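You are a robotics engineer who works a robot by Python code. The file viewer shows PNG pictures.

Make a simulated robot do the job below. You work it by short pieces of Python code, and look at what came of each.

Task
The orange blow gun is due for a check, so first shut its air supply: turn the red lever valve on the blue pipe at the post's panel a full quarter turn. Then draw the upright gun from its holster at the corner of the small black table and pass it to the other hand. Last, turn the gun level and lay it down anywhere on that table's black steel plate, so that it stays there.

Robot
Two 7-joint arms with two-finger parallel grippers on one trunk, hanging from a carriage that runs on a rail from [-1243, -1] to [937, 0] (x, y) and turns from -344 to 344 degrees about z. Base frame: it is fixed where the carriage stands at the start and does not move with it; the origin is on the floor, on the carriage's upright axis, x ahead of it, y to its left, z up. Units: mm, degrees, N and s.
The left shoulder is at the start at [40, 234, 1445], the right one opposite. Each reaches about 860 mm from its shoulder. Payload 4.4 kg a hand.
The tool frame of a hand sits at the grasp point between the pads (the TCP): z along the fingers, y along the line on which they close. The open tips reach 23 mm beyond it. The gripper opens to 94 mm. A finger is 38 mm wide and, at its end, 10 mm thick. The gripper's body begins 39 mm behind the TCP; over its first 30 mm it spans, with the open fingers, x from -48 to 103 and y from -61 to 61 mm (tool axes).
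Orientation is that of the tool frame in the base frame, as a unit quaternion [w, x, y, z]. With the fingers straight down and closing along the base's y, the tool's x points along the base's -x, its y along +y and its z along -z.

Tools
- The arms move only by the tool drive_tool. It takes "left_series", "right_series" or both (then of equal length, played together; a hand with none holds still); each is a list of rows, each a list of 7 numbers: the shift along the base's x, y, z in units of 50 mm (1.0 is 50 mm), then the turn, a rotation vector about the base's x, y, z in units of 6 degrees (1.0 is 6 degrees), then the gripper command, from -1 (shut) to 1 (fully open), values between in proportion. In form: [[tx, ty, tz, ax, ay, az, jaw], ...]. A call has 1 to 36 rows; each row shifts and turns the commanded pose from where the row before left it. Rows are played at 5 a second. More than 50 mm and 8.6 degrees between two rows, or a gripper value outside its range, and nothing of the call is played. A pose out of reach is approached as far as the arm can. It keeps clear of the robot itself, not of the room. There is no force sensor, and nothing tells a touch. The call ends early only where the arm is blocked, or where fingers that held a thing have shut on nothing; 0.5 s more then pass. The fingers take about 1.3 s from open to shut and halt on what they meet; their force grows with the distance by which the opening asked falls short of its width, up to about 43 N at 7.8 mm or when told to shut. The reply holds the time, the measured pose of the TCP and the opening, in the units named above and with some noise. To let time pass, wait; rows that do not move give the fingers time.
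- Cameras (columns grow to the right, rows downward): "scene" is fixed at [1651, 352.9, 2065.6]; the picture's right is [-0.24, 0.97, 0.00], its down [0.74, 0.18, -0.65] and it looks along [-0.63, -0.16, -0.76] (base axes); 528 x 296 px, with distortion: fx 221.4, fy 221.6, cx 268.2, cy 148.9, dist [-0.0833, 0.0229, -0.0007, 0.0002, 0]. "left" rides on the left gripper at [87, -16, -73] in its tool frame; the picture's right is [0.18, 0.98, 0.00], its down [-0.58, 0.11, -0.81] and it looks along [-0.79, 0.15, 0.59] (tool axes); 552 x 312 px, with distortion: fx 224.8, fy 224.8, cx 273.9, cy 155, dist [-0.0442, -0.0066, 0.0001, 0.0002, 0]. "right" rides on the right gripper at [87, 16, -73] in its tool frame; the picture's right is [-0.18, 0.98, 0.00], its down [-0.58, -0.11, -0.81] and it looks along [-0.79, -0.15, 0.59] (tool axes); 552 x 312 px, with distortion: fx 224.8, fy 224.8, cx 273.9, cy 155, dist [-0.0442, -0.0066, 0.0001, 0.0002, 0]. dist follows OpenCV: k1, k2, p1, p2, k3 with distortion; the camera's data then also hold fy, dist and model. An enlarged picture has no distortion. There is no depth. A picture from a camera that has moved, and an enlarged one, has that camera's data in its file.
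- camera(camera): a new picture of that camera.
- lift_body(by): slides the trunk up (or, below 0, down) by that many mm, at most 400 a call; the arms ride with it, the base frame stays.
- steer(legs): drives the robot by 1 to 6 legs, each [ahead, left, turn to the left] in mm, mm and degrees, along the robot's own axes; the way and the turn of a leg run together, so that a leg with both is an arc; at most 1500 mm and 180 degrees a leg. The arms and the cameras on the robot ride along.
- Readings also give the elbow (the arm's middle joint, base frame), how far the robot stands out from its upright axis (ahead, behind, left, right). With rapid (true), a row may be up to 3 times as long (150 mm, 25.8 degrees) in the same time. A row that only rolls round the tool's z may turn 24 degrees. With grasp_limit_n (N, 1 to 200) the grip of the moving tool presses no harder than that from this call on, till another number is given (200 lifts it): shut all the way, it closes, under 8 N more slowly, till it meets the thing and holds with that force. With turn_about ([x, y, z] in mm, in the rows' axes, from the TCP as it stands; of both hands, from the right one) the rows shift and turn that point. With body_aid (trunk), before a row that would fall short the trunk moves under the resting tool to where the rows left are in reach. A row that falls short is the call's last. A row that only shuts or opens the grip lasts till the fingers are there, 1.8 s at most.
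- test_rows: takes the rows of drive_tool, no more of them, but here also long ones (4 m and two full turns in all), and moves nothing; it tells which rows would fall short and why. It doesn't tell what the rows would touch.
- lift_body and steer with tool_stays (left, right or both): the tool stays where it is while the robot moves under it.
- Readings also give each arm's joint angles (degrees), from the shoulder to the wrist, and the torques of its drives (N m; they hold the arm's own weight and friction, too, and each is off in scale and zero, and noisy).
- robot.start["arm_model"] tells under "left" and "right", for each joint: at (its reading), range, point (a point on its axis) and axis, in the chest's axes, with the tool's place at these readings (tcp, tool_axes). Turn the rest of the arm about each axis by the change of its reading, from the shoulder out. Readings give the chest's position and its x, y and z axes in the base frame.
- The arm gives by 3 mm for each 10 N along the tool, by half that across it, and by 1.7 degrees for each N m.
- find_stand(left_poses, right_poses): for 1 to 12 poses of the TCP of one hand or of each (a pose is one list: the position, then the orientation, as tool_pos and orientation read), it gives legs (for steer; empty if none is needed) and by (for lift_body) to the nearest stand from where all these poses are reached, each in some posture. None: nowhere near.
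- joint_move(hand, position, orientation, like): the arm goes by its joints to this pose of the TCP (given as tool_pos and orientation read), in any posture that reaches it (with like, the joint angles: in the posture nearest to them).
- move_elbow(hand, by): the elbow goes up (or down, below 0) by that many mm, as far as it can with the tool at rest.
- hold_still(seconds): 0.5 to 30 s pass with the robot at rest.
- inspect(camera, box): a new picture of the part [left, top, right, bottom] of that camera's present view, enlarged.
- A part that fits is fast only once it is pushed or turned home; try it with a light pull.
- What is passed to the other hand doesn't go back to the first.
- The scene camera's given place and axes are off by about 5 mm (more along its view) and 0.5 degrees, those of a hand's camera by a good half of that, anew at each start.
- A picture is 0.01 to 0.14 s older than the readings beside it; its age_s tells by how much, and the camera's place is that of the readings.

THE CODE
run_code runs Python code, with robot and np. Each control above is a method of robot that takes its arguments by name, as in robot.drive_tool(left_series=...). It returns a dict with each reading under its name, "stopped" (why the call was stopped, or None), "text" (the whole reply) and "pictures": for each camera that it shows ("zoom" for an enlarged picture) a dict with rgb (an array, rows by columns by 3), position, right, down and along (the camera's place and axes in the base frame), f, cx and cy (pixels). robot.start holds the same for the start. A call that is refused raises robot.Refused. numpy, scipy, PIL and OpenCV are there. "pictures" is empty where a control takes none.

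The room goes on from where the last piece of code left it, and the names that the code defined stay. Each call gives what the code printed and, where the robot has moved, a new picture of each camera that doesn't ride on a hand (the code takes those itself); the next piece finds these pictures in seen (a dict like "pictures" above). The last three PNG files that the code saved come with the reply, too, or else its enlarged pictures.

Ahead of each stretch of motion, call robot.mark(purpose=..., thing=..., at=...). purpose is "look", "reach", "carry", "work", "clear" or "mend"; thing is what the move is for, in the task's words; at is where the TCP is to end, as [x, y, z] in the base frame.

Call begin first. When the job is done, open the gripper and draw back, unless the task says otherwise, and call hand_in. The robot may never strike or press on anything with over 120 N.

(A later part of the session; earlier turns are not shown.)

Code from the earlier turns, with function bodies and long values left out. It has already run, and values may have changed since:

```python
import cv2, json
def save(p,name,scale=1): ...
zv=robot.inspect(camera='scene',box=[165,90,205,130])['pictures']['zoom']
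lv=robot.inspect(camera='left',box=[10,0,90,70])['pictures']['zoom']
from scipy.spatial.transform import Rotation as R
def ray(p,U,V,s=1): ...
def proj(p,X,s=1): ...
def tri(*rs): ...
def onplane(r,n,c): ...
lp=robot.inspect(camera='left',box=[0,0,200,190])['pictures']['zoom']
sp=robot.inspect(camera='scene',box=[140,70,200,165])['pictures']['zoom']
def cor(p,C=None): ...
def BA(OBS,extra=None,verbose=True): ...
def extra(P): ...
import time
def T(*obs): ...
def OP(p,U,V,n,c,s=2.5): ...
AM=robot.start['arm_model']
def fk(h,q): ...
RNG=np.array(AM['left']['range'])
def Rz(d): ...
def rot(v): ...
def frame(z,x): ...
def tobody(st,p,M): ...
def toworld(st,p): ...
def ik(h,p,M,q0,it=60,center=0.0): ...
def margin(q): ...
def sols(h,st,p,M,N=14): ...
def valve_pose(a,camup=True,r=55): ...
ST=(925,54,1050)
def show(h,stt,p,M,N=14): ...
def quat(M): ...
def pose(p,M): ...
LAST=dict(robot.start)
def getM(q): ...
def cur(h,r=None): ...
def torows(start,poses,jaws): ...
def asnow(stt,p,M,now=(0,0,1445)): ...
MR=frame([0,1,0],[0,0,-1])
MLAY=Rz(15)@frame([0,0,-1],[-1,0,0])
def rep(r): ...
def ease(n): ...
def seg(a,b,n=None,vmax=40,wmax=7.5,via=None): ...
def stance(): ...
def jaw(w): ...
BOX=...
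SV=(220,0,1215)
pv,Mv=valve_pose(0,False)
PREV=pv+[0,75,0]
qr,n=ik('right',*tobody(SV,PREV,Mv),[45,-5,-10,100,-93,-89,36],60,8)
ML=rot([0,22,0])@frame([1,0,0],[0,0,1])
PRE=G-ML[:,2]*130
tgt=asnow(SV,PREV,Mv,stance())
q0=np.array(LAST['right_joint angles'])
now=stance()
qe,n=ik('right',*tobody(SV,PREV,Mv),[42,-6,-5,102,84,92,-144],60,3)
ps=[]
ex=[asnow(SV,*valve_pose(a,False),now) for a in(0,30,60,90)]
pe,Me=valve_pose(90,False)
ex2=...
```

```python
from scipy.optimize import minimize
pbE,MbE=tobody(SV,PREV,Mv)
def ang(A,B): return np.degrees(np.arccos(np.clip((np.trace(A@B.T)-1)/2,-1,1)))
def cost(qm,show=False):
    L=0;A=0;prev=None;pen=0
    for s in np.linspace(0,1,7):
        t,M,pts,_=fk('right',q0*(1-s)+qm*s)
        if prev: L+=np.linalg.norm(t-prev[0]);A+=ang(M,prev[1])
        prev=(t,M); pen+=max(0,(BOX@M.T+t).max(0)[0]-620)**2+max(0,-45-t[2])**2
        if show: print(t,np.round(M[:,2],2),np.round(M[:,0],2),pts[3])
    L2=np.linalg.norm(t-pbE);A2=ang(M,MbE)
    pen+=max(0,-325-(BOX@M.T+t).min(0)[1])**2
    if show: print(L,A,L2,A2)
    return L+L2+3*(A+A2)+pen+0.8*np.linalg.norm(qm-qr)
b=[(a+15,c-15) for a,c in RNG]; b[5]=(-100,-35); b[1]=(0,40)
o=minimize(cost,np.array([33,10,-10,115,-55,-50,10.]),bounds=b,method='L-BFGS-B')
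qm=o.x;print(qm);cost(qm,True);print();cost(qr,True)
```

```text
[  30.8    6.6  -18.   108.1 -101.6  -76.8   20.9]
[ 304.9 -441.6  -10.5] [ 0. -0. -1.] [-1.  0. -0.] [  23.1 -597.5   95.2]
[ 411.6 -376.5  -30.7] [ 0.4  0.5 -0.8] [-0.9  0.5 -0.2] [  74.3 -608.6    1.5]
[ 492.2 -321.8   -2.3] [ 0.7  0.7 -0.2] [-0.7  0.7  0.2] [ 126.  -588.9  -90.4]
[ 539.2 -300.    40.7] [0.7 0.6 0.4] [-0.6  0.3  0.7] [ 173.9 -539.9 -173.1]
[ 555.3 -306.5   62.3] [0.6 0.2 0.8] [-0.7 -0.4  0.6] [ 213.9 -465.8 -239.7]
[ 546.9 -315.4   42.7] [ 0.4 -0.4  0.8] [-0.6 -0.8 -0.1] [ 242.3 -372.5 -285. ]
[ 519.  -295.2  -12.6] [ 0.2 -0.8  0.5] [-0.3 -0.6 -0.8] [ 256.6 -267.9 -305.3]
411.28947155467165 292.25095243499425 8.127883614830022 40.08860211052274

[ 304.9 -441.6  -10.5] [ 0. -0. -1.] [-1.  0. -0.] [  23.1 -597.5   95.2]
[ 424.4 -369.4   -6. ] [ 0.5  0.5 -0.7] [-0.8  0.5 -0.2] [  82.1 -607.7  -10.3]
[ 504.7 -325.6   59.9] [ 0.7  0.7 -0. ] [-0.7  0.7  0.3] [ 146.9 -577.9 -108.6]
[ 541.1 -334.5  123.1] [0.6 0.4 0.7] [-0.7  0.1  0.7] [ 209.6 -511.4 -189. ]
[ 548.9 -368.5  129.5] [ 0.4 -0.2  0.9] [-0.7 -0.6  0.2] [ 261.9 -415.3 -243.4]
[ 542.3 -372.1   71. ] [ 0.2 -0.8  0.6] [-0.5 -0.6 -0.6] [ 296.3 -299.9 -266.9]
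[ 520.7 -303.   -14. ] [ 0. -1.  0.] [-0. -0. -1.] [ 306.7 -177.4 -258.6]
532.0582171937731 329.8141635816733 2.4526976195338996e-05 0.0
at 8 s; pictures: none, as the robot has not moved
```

```python
t,M,pts,_=fk('right',qm); tw=toworld(now,t)
robot.mark(purpose='reach',thing='red lever valve',at=[float(v) for v in pv])
try:
    r=rep(robot.joint_move(hand='right',position=[float(v) for v in tw],orientation=quat(M),like=[float(v) for v in qm]))
except robot.Refused as e: print('refused',e)
```

```text
refused it found no way there; nothing moved
at 8 s; pictures: scene
```

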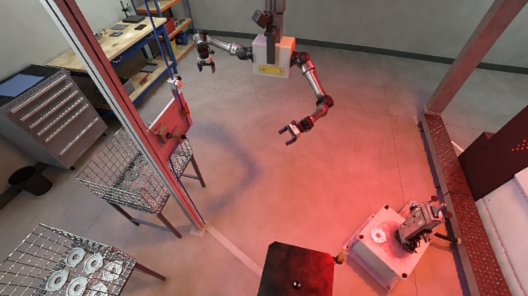

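```python
p0,M0=cur('right'); pE,ME=asnow(SV,PREV,Mv,now)
def minrot(a,b):
    ax=np.cross(a,b);s=np.linalg.norm(ax); return R.from_rotvec(ax/s*np.arctan2(s,a@b)).as_matrix()
def midpose(az,el,fr=0.6):
    d=np.array([np.cos(np.radians(el))*np.cos(np.radians(az)),np.cos(np.radians(el))*np.sin(np.radians(az)),np.sin(np.radians(el))])
    A=minrot(M0[:,2],d)@M0;B=minrot(ME[:,2],d)@ME
    Mm=R.from_rotvec(R.from_matrix(B@A.T).as_rotvec()/2).as_matrix()@A
    return p0+(pE-p0)*fr,Mm
exb=[asnow(SV,*valve_pose(a,False),now) for a in(0,-45,-90,-45,0,45,90)]
t0=time.time()
for az in(0,15,30,45):
    for el in(0,15,30,45):
        tx=robot.test_rows(right_series=torows((p0,M0),[midpose(az,el),(pE,ME)]+exb,1))['text']
        print(az,el,tx[:130].replace('right hand would fall short',''))
print(time.time()-t0)
```

```text
0 0 : row 1, 2, 3, 4, 5, 6, 7, 8, 9 (row 1: joint 4 at its end (1 is at the shoulder); short by 65.0 mm and
0 15 : row 1, 2, 3, 4, 5, 6, 7, 8, 9 (row 1: joint 4 at its end (1 is at the shoulder); short by 83.0 mm and
0 30 : row 1, 2, 3, 4, 5, 6, 7, 8, 9 (row 1: joint 4 at its end (1 is at the shoulder); short by 97.0 mm and
0 45 : row 1, 2, 3, 4, 5, 6, 7, 8, 9 (row 1: joint 4 at its end (1 is at the shoulder); short by 105.0 mm an
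15 0 : row 2, 3, 4, 5, 6, 7, 8, 9 (row 2: joint 3, 4, 5 at its end (1 is at the shoulder); short by 104.0 mm
15 15 : row 1, 2, 3, 4, 5, 6, 7, 8, 9 (row 1: joint 4 at its end (1 is at the shoulder); short by 57.0 mm and
15 30 : row 1, 2, 3, 4, 5, 6, 7, 8, 9 (row 1: joint 4 at its end (1 is at the shoulder); short by 85.0 mm and
15 45 : row 1, 2, 3, 4, 5, 6, 7, 8, 9 (row 1: joint 4 at its end (1 is at the shoulder); short by 101.0 mm an
30 0 : row 2, 3, 4, 5, 6, 7, 8, 9 (row 2: joint 3, 5 at its end (1 is at the shoulder); short by 93.0 mm and
30 15 : row 1, 2, 3, 4, 5, 6, 7, 8, 9 (row 1: joint 3, 5 at its end (1 is at the shoulder); short by 8.0 mm a
30 30 : row 1, 2, 3, 4, 5, 6, 7, 8, 9 (row 1: joint 3, 5 at its end (1 is at the shoulder); short by 24.0 mm 
30 45 : row 1, 2, 3, 4, 5, 6, 7, 8, 9 (row 1: joint 4 at its end (1 is at the shoulder); short by 88.0 mm and
45 0 : row 1, 2, 3, 4, 5, 6, 7, 8, 9 (row 1: joint 1, 3, 7 at its end (1 is at the shoulder); short by 21.0 
45 15 : row 1, 2, 3, 4, 5, 6, 7, 8, 9 (row 1: joint 1, 7 at its end (1 is at the shoulder); short by 48.0 mm 
45 30 : row 1, 2, 3, 4, 5, 6, 7, 8, 9 (row 1: joint 7 at its end (1 is at the shoulder); short by 53.0 mm and
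45 45 : row 1, 2, 3, 4, 5, 6, 7, 8, 9 (row 1: joint 3 at its end (1 is at the shoulder); short by 33.0 mm and
23.21341037750244
at 8 s; pictures: scene
```

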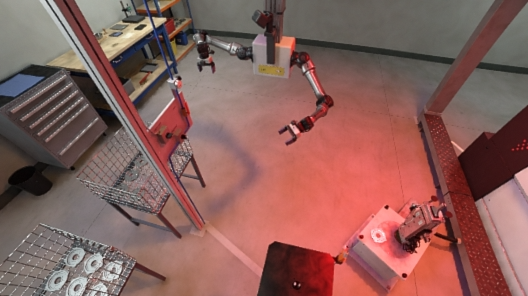

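```python
def follow(h,q,poses,center=0.0,pw=5):
    out=[];q=np.array(q,float);worst=0
    mid=RNG.mean(1);half=(RNG[:,1]-RNG[:,0])/2
    for p,M in poses:
        for k in range(3):
            t,Rm,pts,axs=fk(h,q)
            e=np.concatenate([(p-t)/300,cv2.Rodrigues(M@Rm.T)[0].ravel()])
            J=np.vstack([np.cross(axs,t-pts).T/300,axs.T]); Ji=J.T@np.linalg.inv(J@J.T+1e-3*np.eye(6))
            dq=np.degrees(Ji@e)
            if center and k==0:
                u=(q-mid)/half; dq+=(np.eye(7)-Ji@J)@(-center*np.sign(u)*np.abs(u)**pw)
            q=np.clip(q+dq,RNG[:,0],RNG[:,1])
        out.append(q.copy()); worst=max(worst,np.linalg.norm(e))
    return np.array(out),worst
qs=np.array(AM['left']['at']); a=fk('left',qs)[:2]; b_=tobody(ST,PRE,ML)
for c,pw in((0,5),(2,1),(5,1),(5,3),(15,5)):
    Q,w=follow('left',qs,seg(a,b_,n=44),c,pw); print(c,pw,Q[-1],round(w,3))
print(LAST['left_joint angles'])
for qe_ in(qr,qm):
    ps=[fk('right',q0*(1-s)+qe_*s)[:2] for s in np.linspace(0,1,49)[1:]]
    Q,w=follow('right',q0,ps); print(Q[5::6],w)
    ps=[(toworld(now,p),M) for p,M in ps[1::2]]
    print(robot.test_rows(right_series=torows(cur('right'),ps+exb[:3],1))['text'][:200])
```

```text
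0 5 [ 46.2  36.8 -35.4  79.9  93.4 -48.4 135.5] 0.0
2 1 [ 42.1  31.  -24.1  79.9  85.2 -56.1 135.3] 0.0
5 1 [ 40.7  27.8 -18.9  79.9  81.4 -59.9 134.8] 0.0
5 3 [ 49.9  40.4 -43.8  79.9  99.6 -43.2 134.6] 0.0
15 5 [ 55.1  43.7 -54.1  79.9 107.4 -37.6 132.6] 0.0
[47.9, 38.7, -39.3, 80.5, 95.8, -46.1, 135.9]
[[  29.4   90.9   -8.   124.2  -71.    73.6 -123.2]
 [  31.2   75.7   -7.3  121.1  -75.9   50.6 -100.1]
 [  33.    61.2   -7.1  117.9  -80.4   26.8  -77.2]
 [  34.9   48.5   -8.3  114.8  -82.1    1.1  -56.2]
 [  37.8    8.2   13.5  111.6  -79.9    7.1  -56.1]
 [  51.4  -23.    40.   108.7  -56.4   18.4  -74.8]
 [  59.7  -23.    51.1  111.8   -6.5   25.2 -106.9]
 [  42.1  -23.    12.7  102.6   63.    72.9 -137.3]] 0.8071053442252827
right hand would fall short: row 26, 27 (row 26: the arm would meet the robot's body; short by 8.0 mm and 8.0 degrees; another posture of the arm reaches the last pose; with body_aid the robot looks f
[[  28.6   92.7   -9.8  125.   -71.3   75.9 -125.1]
 [  28.5   79.7  -10.   122.6  -76.1   54.9 -104. ]
 [  28.7   66.5  -10.4  120.2  -81.2   34.1  -82.8]
 [  28.8   53.3  -10.9  117.8  -86.7   13.3  -61.4]
 [  28.5   38.1   -9.3  115.4  -91.6   -5.1  -41.8]
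 [  28.8   25.6  -10.4  112.9  -97.4  -26.7  -19.6]
 [  28.9   12.6  -11.   110.5 -102.4  -47.8    1.7]
 [  29.    -0.3  -11.7  108.1 -107.1  -68.9   23. ]] 0.0012309448619005276
right hand would fall short: row 26, 27 (row 26: joint 7 at its end (1 is at the shoulder); short by 7.0 mm and 7.0 degrees; another posture of the arm reaches the last pose; with body_aid the robot l
at 8 s; pictures: scene
```

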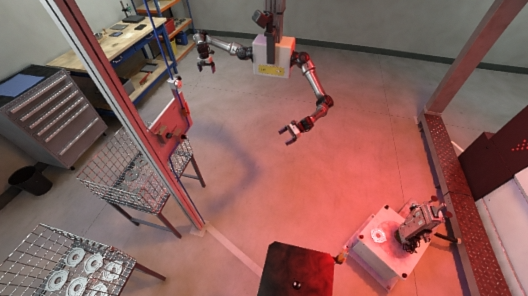

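```python
def route(q5c,s6,q3e,N=30):
    qe_=np.array([36,2,q3e,104,q5c,-84,30.]); out=[]
    for s in np.linspace(0,1,N+1)[1:]:
        q=q0*(1-s)+qe_*s
        q[4]=q0[4]+(q5c-q0[4])*min(1,s/(s6*0.6))
        q[5]=np.interp(s,[0,s6,1],[q0[5],0,qe_[5]])
        out.append(fk('right',q)[:2])
    return out
good=[]
for s6 in(0.35,0.5):
  for q5c in(-84,-90,-96,-105):
    for q3e in(-15,):
        ps=route(q5c,s6,q3e); Q,w=follow('right',q0,ps,5,3)
        A=sum(ang(ps[i][1],ps[i+1][1]) for i in range(len(ps)-1)); L=sum(np.linalg.norm(ps[i][0]-ps[i+1][0]) for i in range(len(ps)-1))
        xm=max((BOX@M.T+p).max(0)[0] for p,M in ps)
        tx=robot.test_rows(right_series=torows(cur('right'),[(toworld(now,p),M) for p,M in ps]+exb[:3],1))['text']
        print(s6,q5c,q3e,Q[-1],round(A),round(L),round(xm),tx[:110].replace('right hand would fall short',''))
```

```text
0.35 -84 -15 [  52.7  -23.    46.4  118.6   15.9   26.7 -115. ] 320 480 629 every row is in reach
0.35 -90 -15 [  45.6  -23.    35.7  111.1   29.8   32.8 -123.2] 319 462 617 every row is in reach
0.35 -96 -15 [  40.7  -23.    26.8  107.1   36.9   40.7 -126.7] 318 445 605 every row is in reach
0.35 -105 -15 [  37.4  -23.    19.1  105.    37.2   49.7 -126.9] 317 425 593 every row is in reach
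0.5 -84 -15 [ 33.9 -12.8  -1.4 104.  -95.2 -67.1  29.9] 314 460 634 every row is in reach
0.5 -90 -15 [  48.8  -23.    40.9  113.9   19.8   30.8 -116.3] 313 446 622 every row is in reach
0.5 -96 -15 [  43.3  -23.    31.8  108.9   28.5   37.7 -121.3] 312 435 610 every row is in reach
0.5 -105 -15 [  38.8  -23.    22.5  105.7   32.1   47.4 -123.5] 311 427 600 every row is in reach
at 8 s; pictures: scene
```

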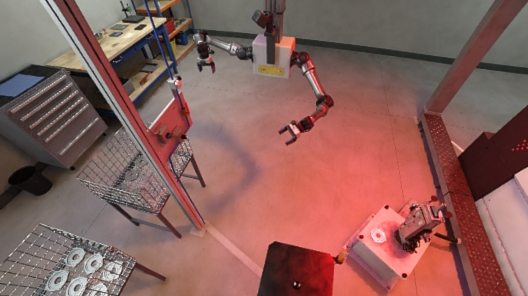

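```python
qe_=np.array([31,5,-16,108,-96,-76,20.])
def rq(s):
    q=q0*(1-s)+qe_*s; q[4]=q0[4]+(qe_[4]-q0[4])*min(1,s/0.32); q[5]=np.interp(s,[0,0.53,1],[q0[5],0,qe_[5]]); return q
ss=np.linspace(0,1,401); F=[fk('right',rq(s))[:2] for s in ss]
cum=np.concatenate([[0],np.cumsum([ang(F[i][1],F[i+1][1]) for i in range(400)])])
v=np.ones(36);v[0]=v[-1]=0.55
sk=np.interp(np.cumsum(v)/v.sum()*cum[-1],cum,ss)
ps=[fk('right',rq(s))[:2] for s in sk]; ps=[(toworld(now,p),M) for p,M in ps]
rows=torows(cur('right'),ps,1); print(cum[-1],max(np.linalg.norm(r_[3:6])*6 for r_ in rows),ps[-1][0],(BOX@ps[-1][1].T+ps[-1][0]).min(0))
t1=robot.test_rows(right_series=torows(cur('right'),ps[:32]+[ps[-1]]+exb[:3],1))['text'];print(t1)
if 'every row' in t1:
    robot.mark(purpose='reach',thing='red lever valve',at=[float(v) for v in ps[-1][0]])
    r=rep(robot.drive_tool(right_series=rows))
```

```text
307.4599799529 8.759692853516775 [ 531.2 -303.1 1194.8] [ 416.4 -337.2 1037.8]
every row is in reach
Traceback (most recent call last):
  File "code23", line 14, in <module>
    r=rep(robot.drive_tool(right_series=rows))
          ~~~~~~~~~~~~~~~~^^^^^^^^^^^^^^^^^^^
Refused: row 2 steps farther than a row can; nothing moved
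at 8 s; pictures: scene
```

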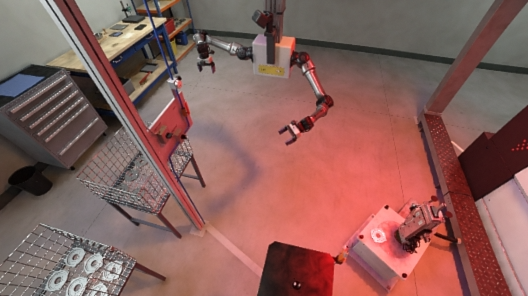

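```python
sk=np.interp(np.cumsum(v)*8.45,cum,ss)
ps=[fk('right',rq(s))[:2] for s in sk]; ps=[(toworld(now,p),M) for p,M in ps]
rows=torows(cur('right'),ps,1); print(ps[-1][0],(BOX@ps[-1][1].T+ps[-1][0]).min(0))
t1=robot.test_rows(right_series=torows(cur('right'),ps[:32]+[ps[-1]]+exb[:3],1))['text'];print(t1)
if 'every row' in t1:
    robot.mark(purpose='reach',thing='red lever valve',at=[float(v) for v in ps[-1][0]])
    r=rep(robot.drive_tool(right_series=rows))
```

```text
[ 535.  -312.6 1211.9] [ 410.8 -351.9 1052.3]
every row is in reach
stopped: None
t: 16.4
left_tool_pos: [676.3, 229.3, 1019.1]
left_orientation: [0.252, 0.739, -0.378, 0.497]
left_width: 94.0
left_joint angles: [47.8, 38.7, -39.4, 80.3, 95.8, -46.0, 135.6]
left_joint torques: [21.0, 4.23, 8.19, 5.6, 0.68, 0.5, -0.11]
left_elbow: [285.4, 452.5, 1027.5]
right_tool_pos: [536.5, -313.4, 1212.4]
right_orientation: [-0.541, -0.143, -0.45, 0.696]
right_width: 93.9
right_joint angles: [30.2, 5.1, -12.3, 108.4, -99.0, -65.9, 14.6]
right_joint torques: [16.51, 0.33, 2.51, 6.51, -0.55, 0.14, -0.01]
right_elbow: [255.1, -261.2, 907.5]
right joints allow a turn about the tool's z of: [150.0, -190.0]
trunk travel left (down, up): [-352.0, 418.0]
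robot x, y, heading: [-2.0, 1.2, -0.2]
stands out: [739.0, 94.0, 535.0, 344.0]
chest position: [-0.6, 0.9, 1215.7]
chest axes: [[1.0, 0.0, 0.0001], [0.0, 1.0, -0.0001], [-0.0001, 0.0001, 1.0]]
at 16 s; pictures: scene
```

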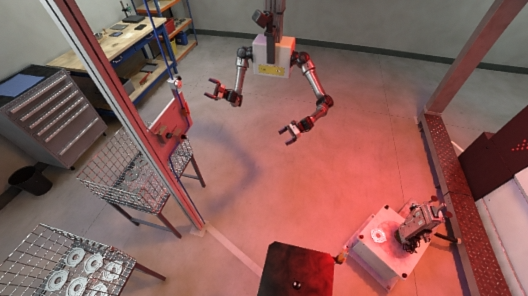

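```python
robot.mark(purpose='reach',thing='red lever valve',at=[737,-313,1212])
r=rep(robot.steer(legs=[[200,0,0]]))
def cam(c):
    p=robot.camera(camera=c)['pictures'][c]; p['cam']=c; return p
def zoom(c,box):
    p=robot.inspect(camera=c,box=[int(v) for v in box])['pictures']['zoom']; p['cam']=c; return p
r1=cam('right'); save(r1,'a.png',2.5)
s1=zoom('scene',[165,85,235,135]); save(s1,'b.png',2.5)
```

```text
stopped: None
t: 18.3
left_tool_pos: [874.0, 232.1, 1019.7]
left_orientation: [0.252, 0.739, -0.377, 0.498]
left_width: 94.0
left_joint angles: [47.8, 38.7, -39.4, 80.4, 95.8, -46.0, 135.6]
left_joint torques: [21.17, 4.36, 8.47, 5.38, 0.64, 0.37, -0.12]
left_elbow: [477.4, 453.2, 1030.6]
right_tool_pos: [734.7, -310.4, 1212.3]
right_orientation: [-0.541, -0.141, -0.45, 0.696]
right_width: 93.9
right_joint angles: [30.2, 5.1, -12.3, 108.5, -99.0, -65.8, 14.4]
right_joint torques: [17.38, 0.46, 1.5, 5.93, -0.46, 0.22, -0.03]
right_elbow: [449.9, -258.6, 906.9]
trunk travel left (down, up): [-352.0, 418.0]
robot x, y, heading: [198.4, 3.2, 0.3]
stands out: [740.0, 94.0, 535.0, 343.0]
chest position: [196.3, -0.2, 1215.0]
chest axes: [[1.0, 0.003, 0.0005], [-0.003, 1.0, 0.0], [-0.0005, 0.0, 1.0]]
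at 18 s; pictures: scene, a.png, b.png
```

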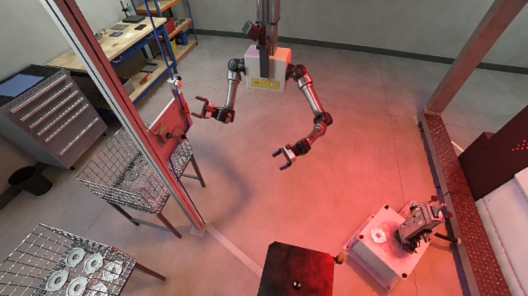

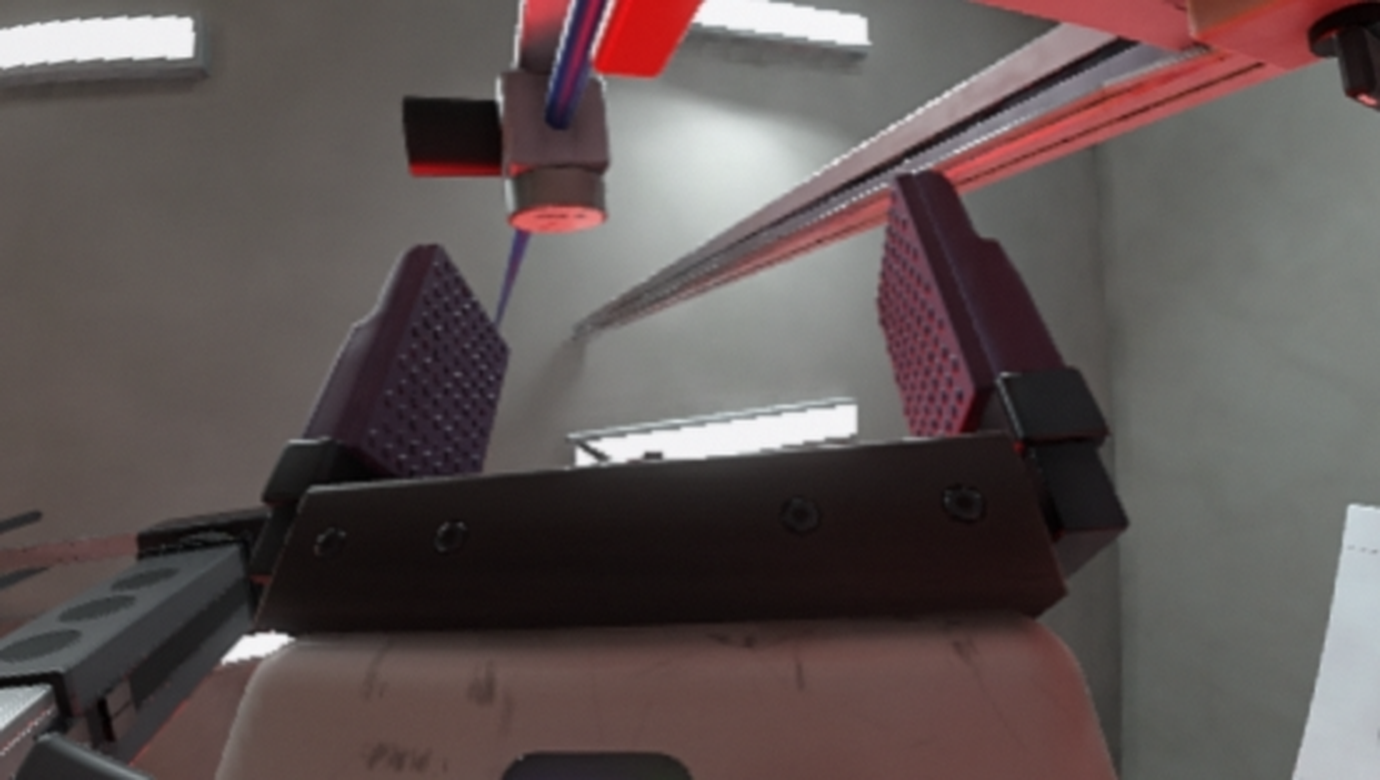

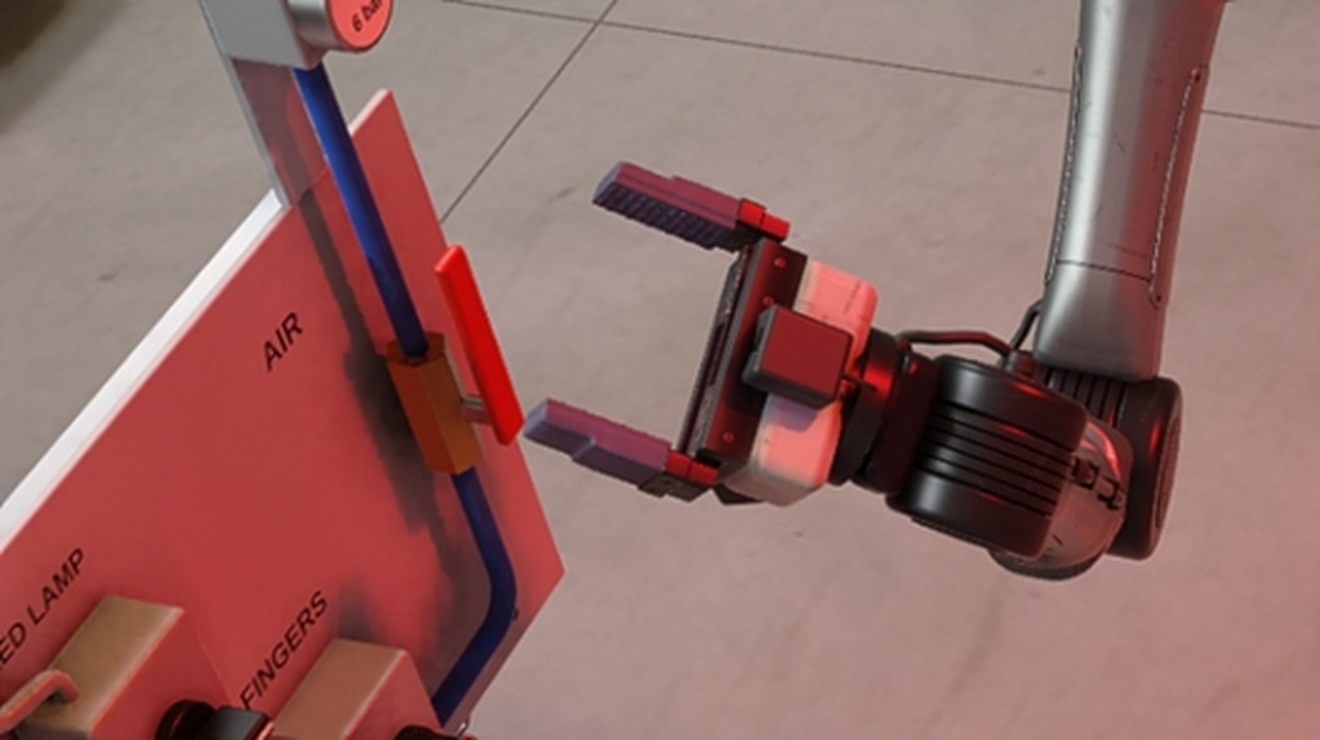

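```python
print([OP(r1,*uv,[0,0,1],1231) for uv in[(598,72),(658,76)]])
print(T((r1,628,74),(zv,670,229),(lv,585,645)))
print(T((r1,558,219),(sp,740,118),(lp,178,525)))
p,M=cur('right')
print(proj(cor(s1),[p+M@[x,y,23] for y in(-47,47) for x in(-10,10)],2.5))
print(proj(cor(r1),[p+M@[x,y,23] for y in(-47,47) for x in(-10,10)],2.5))
```

```text
[array([ 728.7, -378.6, 1231. ]), array([ 743.5, -378.9, 1231. ])]
(array([ 738.5, -381.1, 1234. ]), array([1.6, 1.5, 0.3]))
(array([ 737.6, -379.8, 1359.8]), array([1.1, 1. , 0.8]))
[[609.7 185.2]
 [598.1 197.1]
 [545.2 396.9]
 [534.3 406.2]]
[[507.2 330.8]
 [470.8 273.9]
 [882.1 285.3]
 [891.5 215.7]]
at 18 s; pictures: none, as the robot has not moved
```

```python
PIV=np.array([739.0,-376.0,1147.0])
pv,Mv=valve_pose(0,False,58)
a=cur('right')
n=9; s_=ease(n); rvv=R.from_matrix(Mv@a[1].T).as_rotvec()
ps=[(a[0]+(pv-a[0])*np.array([min(1,s/0.7),s,min(1,s/0.7)]),R.from_rotvec(rvv*min(1,s/0.8)).as_matrix()@a[1]) for s in s_]
rows=torows(a,ps,jaw(50)); print(max(np.linalg.norm(r_[3:6])*6 for r_ in rows))
robot.mark(purpose='reach',thing='red lever valve',at=[float(v) for v in pv])
r=rep(robot.drive_tool(right_series=rows))
r2=cam('right'); save(r2,'a.png',2.5)
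s2=zoom('scene',[165,85,225,135]); save(s2,'b.png',2.5)
r2z=zoom('right',[190,0,380,170]); save(r2z,'c.png',2.5)
```

```text
9.959235317313217
Traceback (most recent call last):
  File "code27", line 9, in <module>
    r=rep(robot.drive_tool(right_series=rows))
          ~~~~~~~~~~~~~~~~^^^^^^^^^^^^^^^^^^^
Refused: row 4 steps farther than a row can; nothing moved
at 18 s; pictures: scene
```

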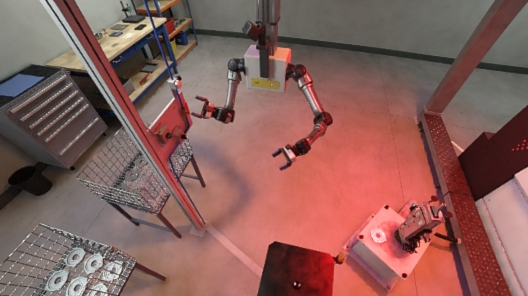

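```python
n=11; s_=ease(n)
ps=[(a[0]+(pv-a[0])*np.array([min(1,s/0.7),s,min(1,s/0.7)]),R.from_rotvec(rvv*min(1,s/0.8)).as_matrix()@a[1]) for s in s_]
rows=torows(a,ps,jaw(50))
r=rep(robot.drive_tool(right_series=rows))
r2=cam('right'); save(r2,'a.png',2.5)
s2=zoom('scene',[165,85,225,135]); save(s2,'b.png',2.5)
r2z=zoom('right',[190,0,380,170]); save(r2z,'c.png',2.5)
```

```text
stopped: None
t: 20.9
left_tool_pos: [873.8, 232.0, 1019.2]
left_orientation: [0.252, 0.74, -0.377, 0.497]
left_width: 94.0
left_joint angles: [47.8, 38.7, -39.4, 80.3, 95.8, -46.1, 135.6]
left_joint torques: [21.52, 3.84, 8.19, 5.74, 0.57, 0.4, -0.04]
left_elbow: [477.4, 453.2, 1030.6]
right_tool_pos: [740.1, -377.3, 1203.5]
right_orientation: [-0.498, -0.5, -0.501, 0.501]
right_width: 50.2
right_joint angles: [43.4, -5.5, 2.7, 99.3, -95.2, -86.8, 37.3]
right_joint torques: [19.04, 0.01, -0.32, 5.83, -0.45, 0.49, 0.01]
right_elbow: [517.6, -201.7, 966.1]
right joints allow a turn about the tool's z of: [130.0, -210.0]
trunk travel left (down, up): [-352.0, 418.0]
robot x, y, heading: [198.8, 3.2, 0.3]
stands out: [739.0, 94.0, 535.0, 403.0]
chest position: [196.2, -0.3, 1215.0]
chest axes: [[1.0, 0.003, 0.0], [-0.003, 1.0, 0.0], [0.0, 0.0, 1.0]]
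at 21 s; pictures: scene, a.png, b.png, c.png
```

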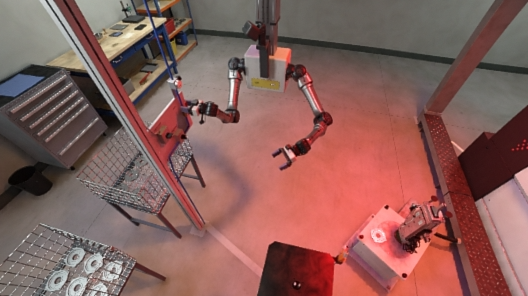

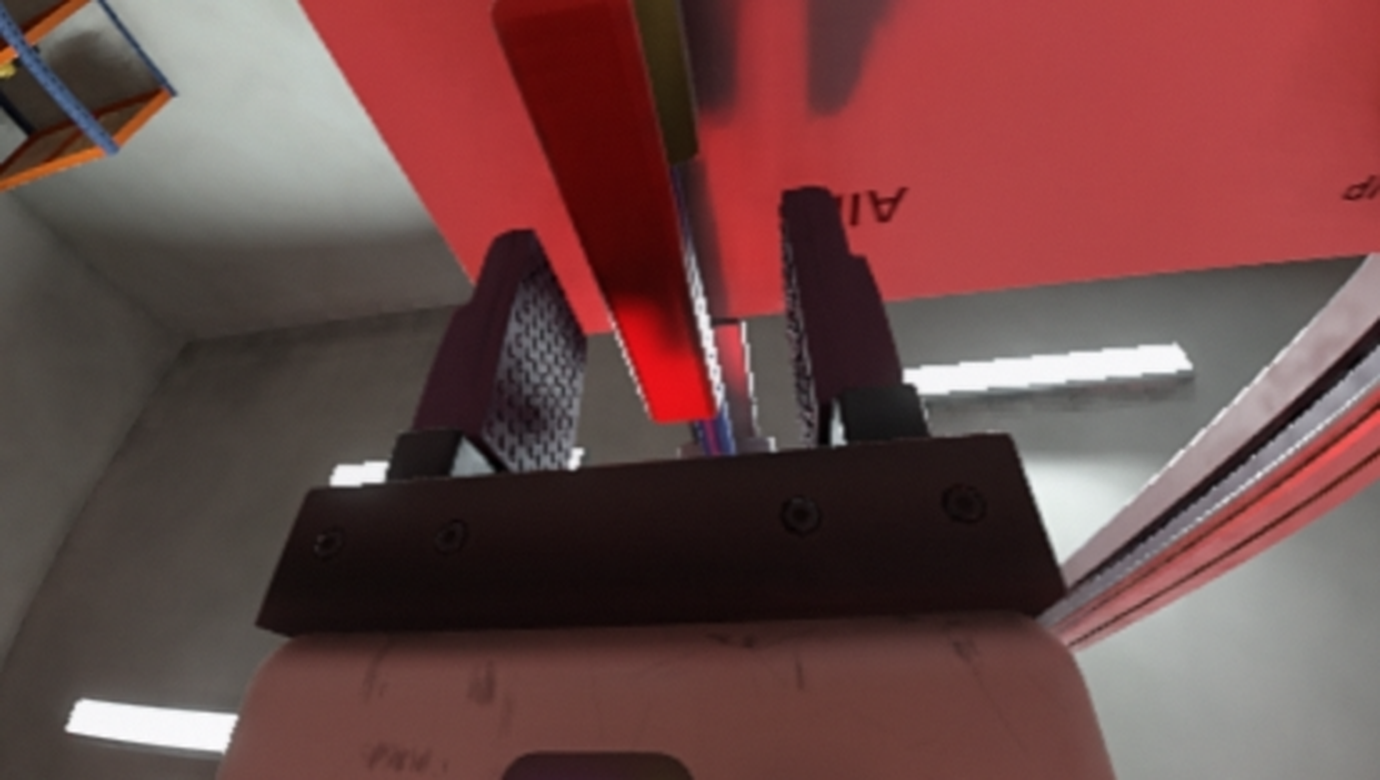

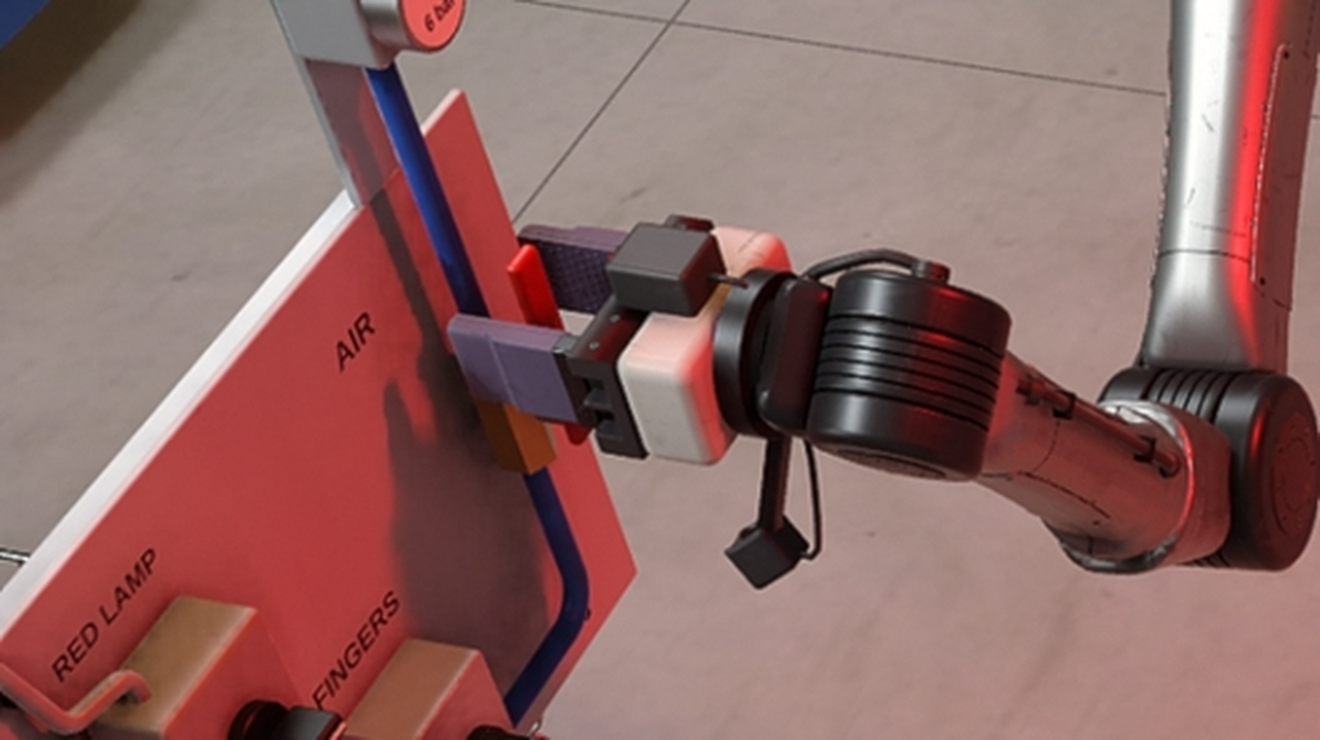

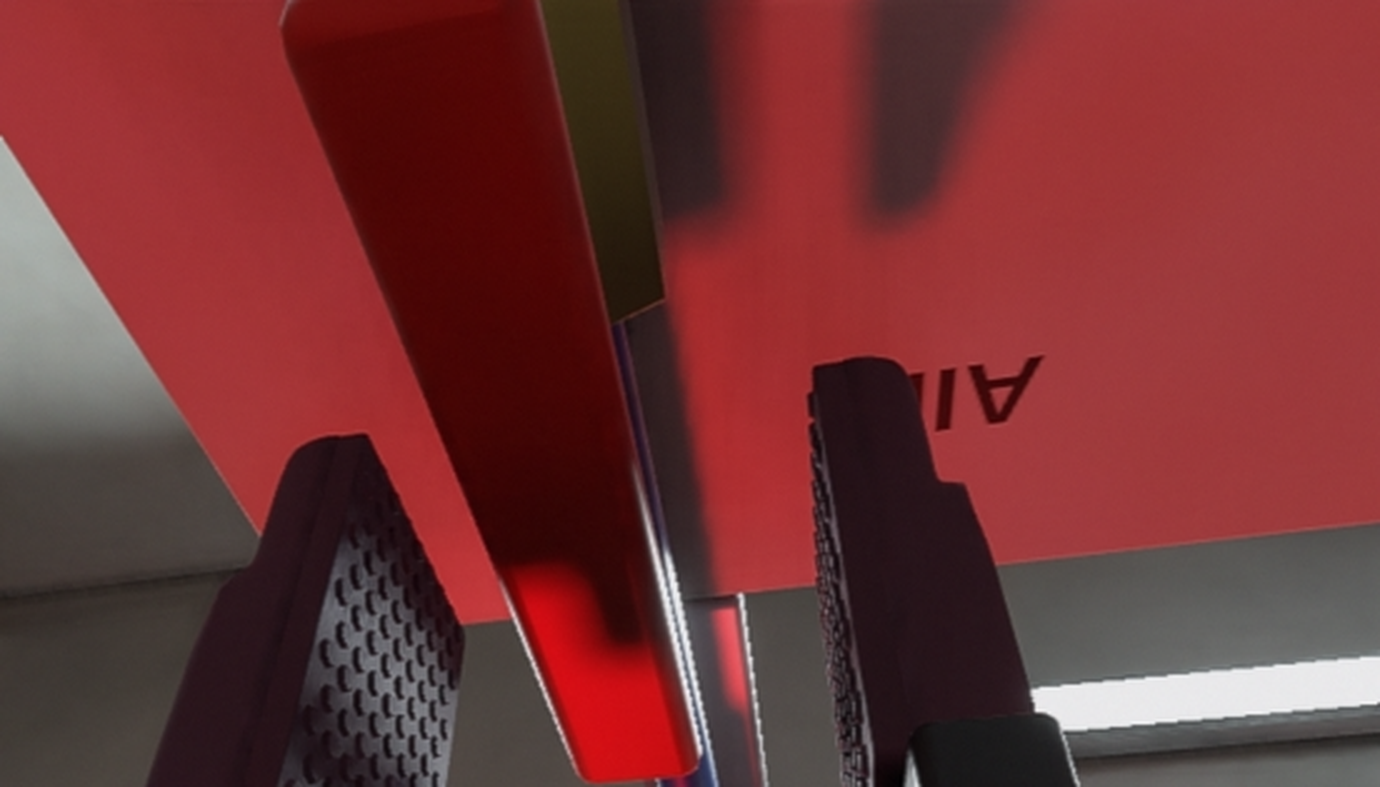

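```python
print([OP(r2z,*uv,[0,1,0],-381) for uv in[(585,780),(692,773),(295,60),(535,15)]])
robot.mark(purpose='work',thing='red lever valve',at=[float(v) for v in valve_pose(90,False,58)[0]])
r=rep(robot.drive_tool(right_series=[[0,0,0,0,0,0,-1]]))
a=cur('right'); g0=(pv.copy(),Mv.copy())
ps=[valve_pose(x,False,58) for x in(2,4.5,7)]
r=rep(robot.drive_tool(right_series=torows(g0,ps,-1)))
s3=zoom('scene',[165,85,225,135]); save(s3,'b.png',2.5)
r3=cam('right'); save(r3,'a.png',2.5)
print(cur('right')[0],ps[-1][0],ang(cur('right')[1],Mv))
```

```text
[array([ 728.9, -381. , 1234.8]), array([ 744.5, -381. , 1235.5]), array([ 728.7, -381. , 1139.4]), array([ 746.1, -381. , 1139.6])]
stopped: None
t: 22.1
left_tool_pos: [872.0, 230.2, 1019.5]
left_orientation: [0.251, 0.74, -0.377, 0.497]
left_width: 94.0
left_joint angles: [47.8, 38.7, -39.4, 80.3, 95.8, -46.1, 135.6]
left_joint torques: [21.26, 4.48, 8.64, 5.59, 0.56, 0.39, -0.07]
left_elbow: [477.4, 453.2, 1030.6]
right_tool_pos: [738.4, -378.3, 1204.6]
right_orientation: [0.498, 0.502, 0.5, -0.5]
right_width: 17.9
right_joint angles: [43.4, -5.5, 2.7, 99.5, -95.2, -86.8, 37.5]
right_joint torques: [20.11, -0.43, -0.17, 3.8, 0.11, 0.78, 0.04]
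right_elbow: [517.6, -201.7, 966.1]
right joints allow a turn about the tool's z of: [130.0, -210.0]
trunk travel left (down, up): [-352.0, 418.0]
robot x, y, heading: [198.8, 3.2, 0.3]
stands out: [739.0, 94.0, 535.0, 403.0]
chest position: [195.8, -0.3, 1215.0]
chest axes: [[1.0, 0.0029, -0.0004], [-0.0029, 1.0, 0.0], [0.0004, 0.0, 1.0]]
stopped: None
t: 23.2
left_tool_pos: [874.3, 231.2, 1020.1]
left_orientation: [0.252, 0.739, -0.377, 0.498]
left_width: 94.0
left_joint angles: [47.8, 38.7, -39.4, 80.3, 95.8, -46.0, 135.6]
left_joint torques: [20.93, 4.69, 8.4, 5.34, 0.62, 0.33, -0.03]
left_elbow: [477.4, 453.2, 1030.6]
right_tool_pos: [732.2, -377.6, 1205.0]
right_orientation: [0.528, 0.53, 0.469, -0.469]
right_width: 17.8
right_joint angles: [42.6, -5.4, 2.5, 101.1, -95.1, -86.9, 43.4]
right_joint torques: [19.02, -1.19, -1.46, 5.39, -0.25, 0.33, 0.27]
right_elbow: [515.4, -198.7, 962.3]
right joints allow a turn about the tool's z of: [120.0, -210.0]
trunk travel left (down, up): [-352.0, 418.0]
robot x, y, heading: [198.9, 3.2, 0.3]
stands out: [739.0, 94.0, 535.0, 403.0]
chest position: [196.3, -0.5, 1215.0]
chest axes: [[1.0, 0.003, 0.0], [-0.003, 1.0, -0.0002], [0.0, 0.0002, 1.0]]
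[ 732.2 -377.6 1205. ] [ 731.9 -376.  1204.6] 6.882896273508336
at 23 s; pictures: scene, b.png, a.png
```

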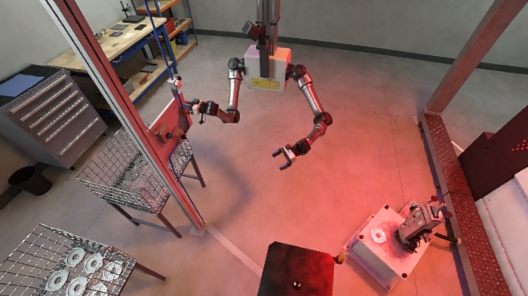

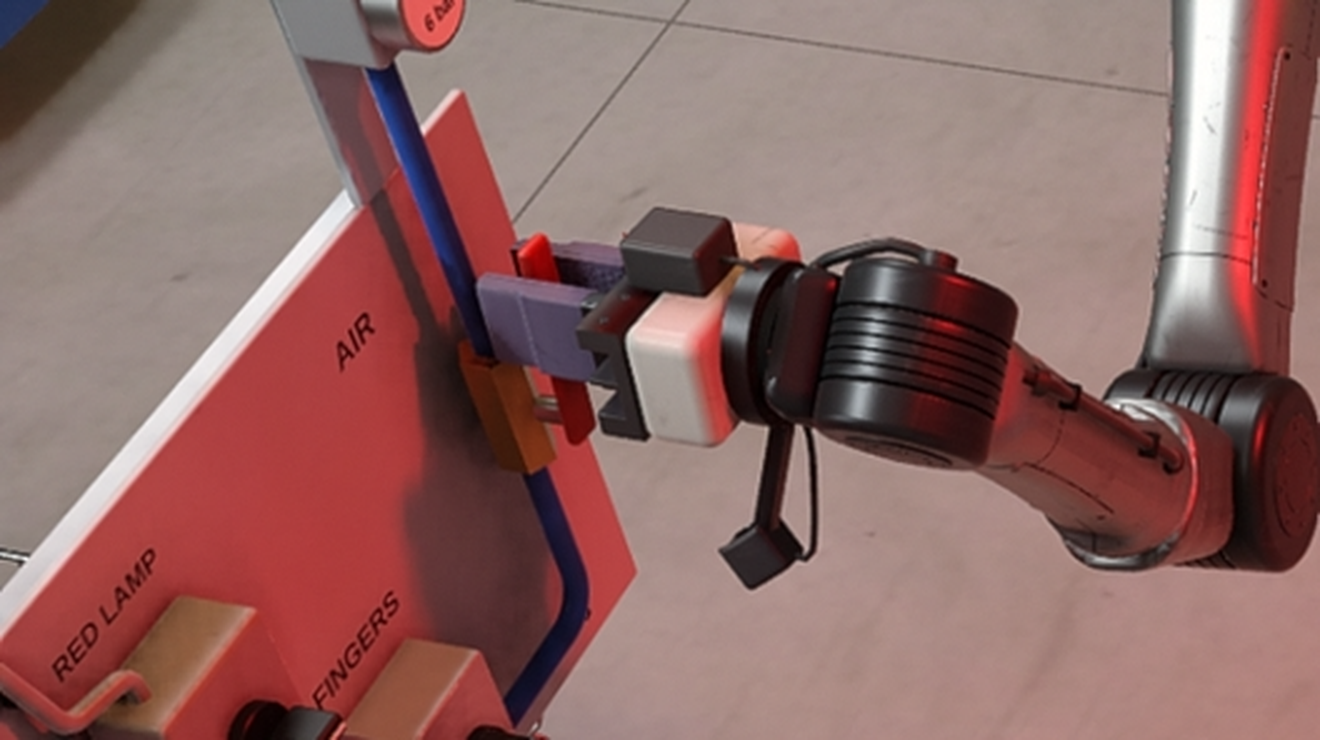

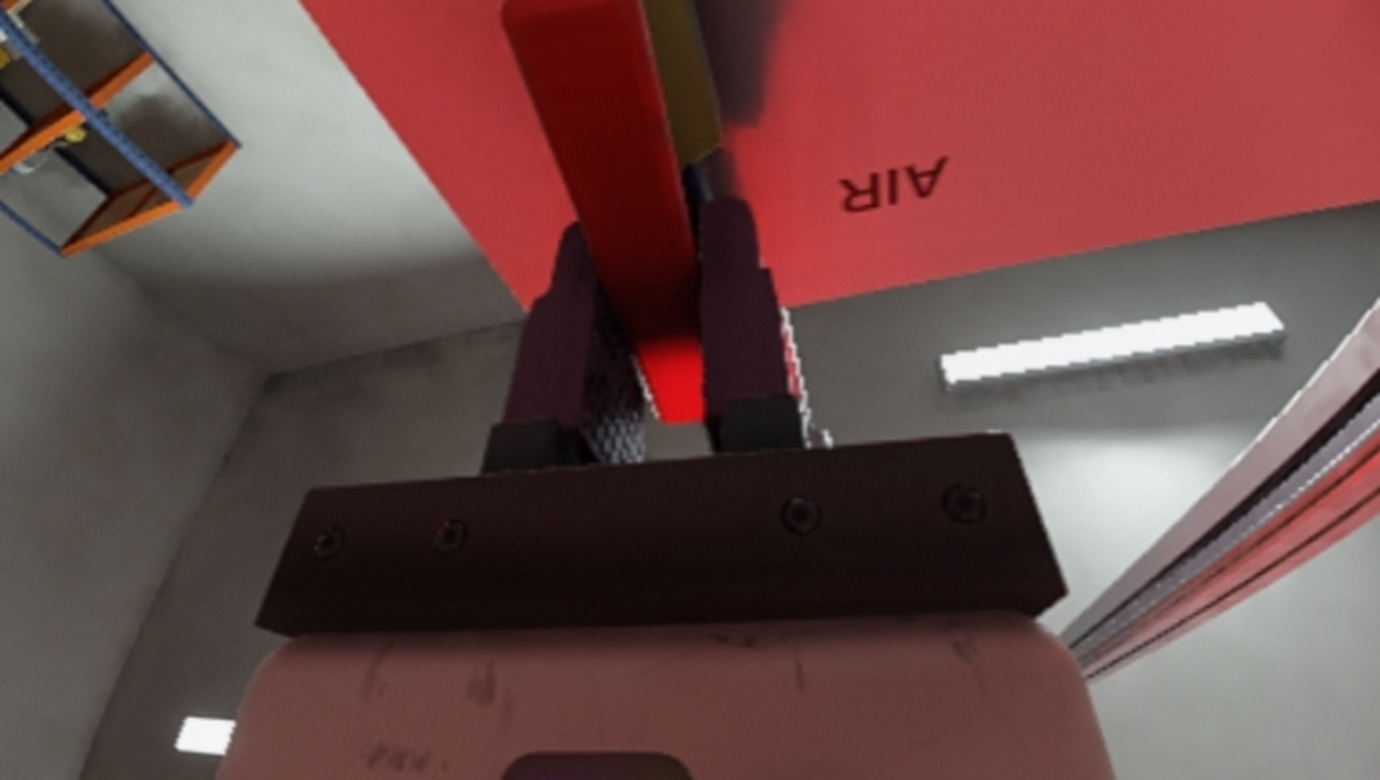

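```python
ps=[valve_pose(7+(91-7)*s,False,58) for s in ease(17)]
rows=torows(valve_pose(7,False,58),ps,-1)
t1=robot.test_rows(right_series=rows)['text'];print(t1)
if 'every row' in t1:
    r=rep(robot.drive_tool(right_series=rows))
    s3=zoom('scene',[165,85,225,135]); save(s3,'b.png',2.5)
    r3=cam('right'); save(r3,'a.png',2.5)
    print(cur('right')[0],ps[-1][0],ang(cur('right')[1],Mv))
```

```text
every row is in reach
stopped: None
t: 26.9
left_tool_pos: [874.4, 230.5, 1020.3]
left_orientation: [0.252, 0.739, -0.377, 0.498]
left_width: 94.0
left_joint angles: [47.8, 38.7, -39.4, 80.3, 95.8, -46.0, 135.6]
left_joint torques: [20.84, 4.09, 8.42, 5.67, 0.6, 0.37, -0.04]
left_elbow: [477.4, 453.2, 1030.6]
right_tool_pos: [683.3, -377.7, 1149.3]
right_orientation: [0.706, 0.708, 0.0, 0.001]
right_width: 17.8
right_joint angles: [31.1, -3.7, 0.2, 111.1, -93.4, -88.6, 127.8]
right_joint torques: [12.96, -0.93, 0.7, 5.39, -0.3, -0.98, 0.51]
right_elbow: [461.6, -210.2, 913.5]
right joints allow a turn about the tool's z of: [40.0, -300.0]
trunk travel left (down, up): [-352.0, 418.0]
robot x, y, heading: [198.9, 3.2, 0.3]
stands out: [740.0, 94.0, 535.0, 403.0]
chest position: [198.9, -0.3, 1214.4]
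chest axes: [[1.0, 0.003, 0.0011], [-0.003, 1.0, -0.0005], [-0.0011, 0.0005, 1.0]]
[ 683.3 -377.7 1149.3] [ 681. -376. 1146.] 90.08118377278531
at 27 s; pictures: scene, b.png, a.png
```

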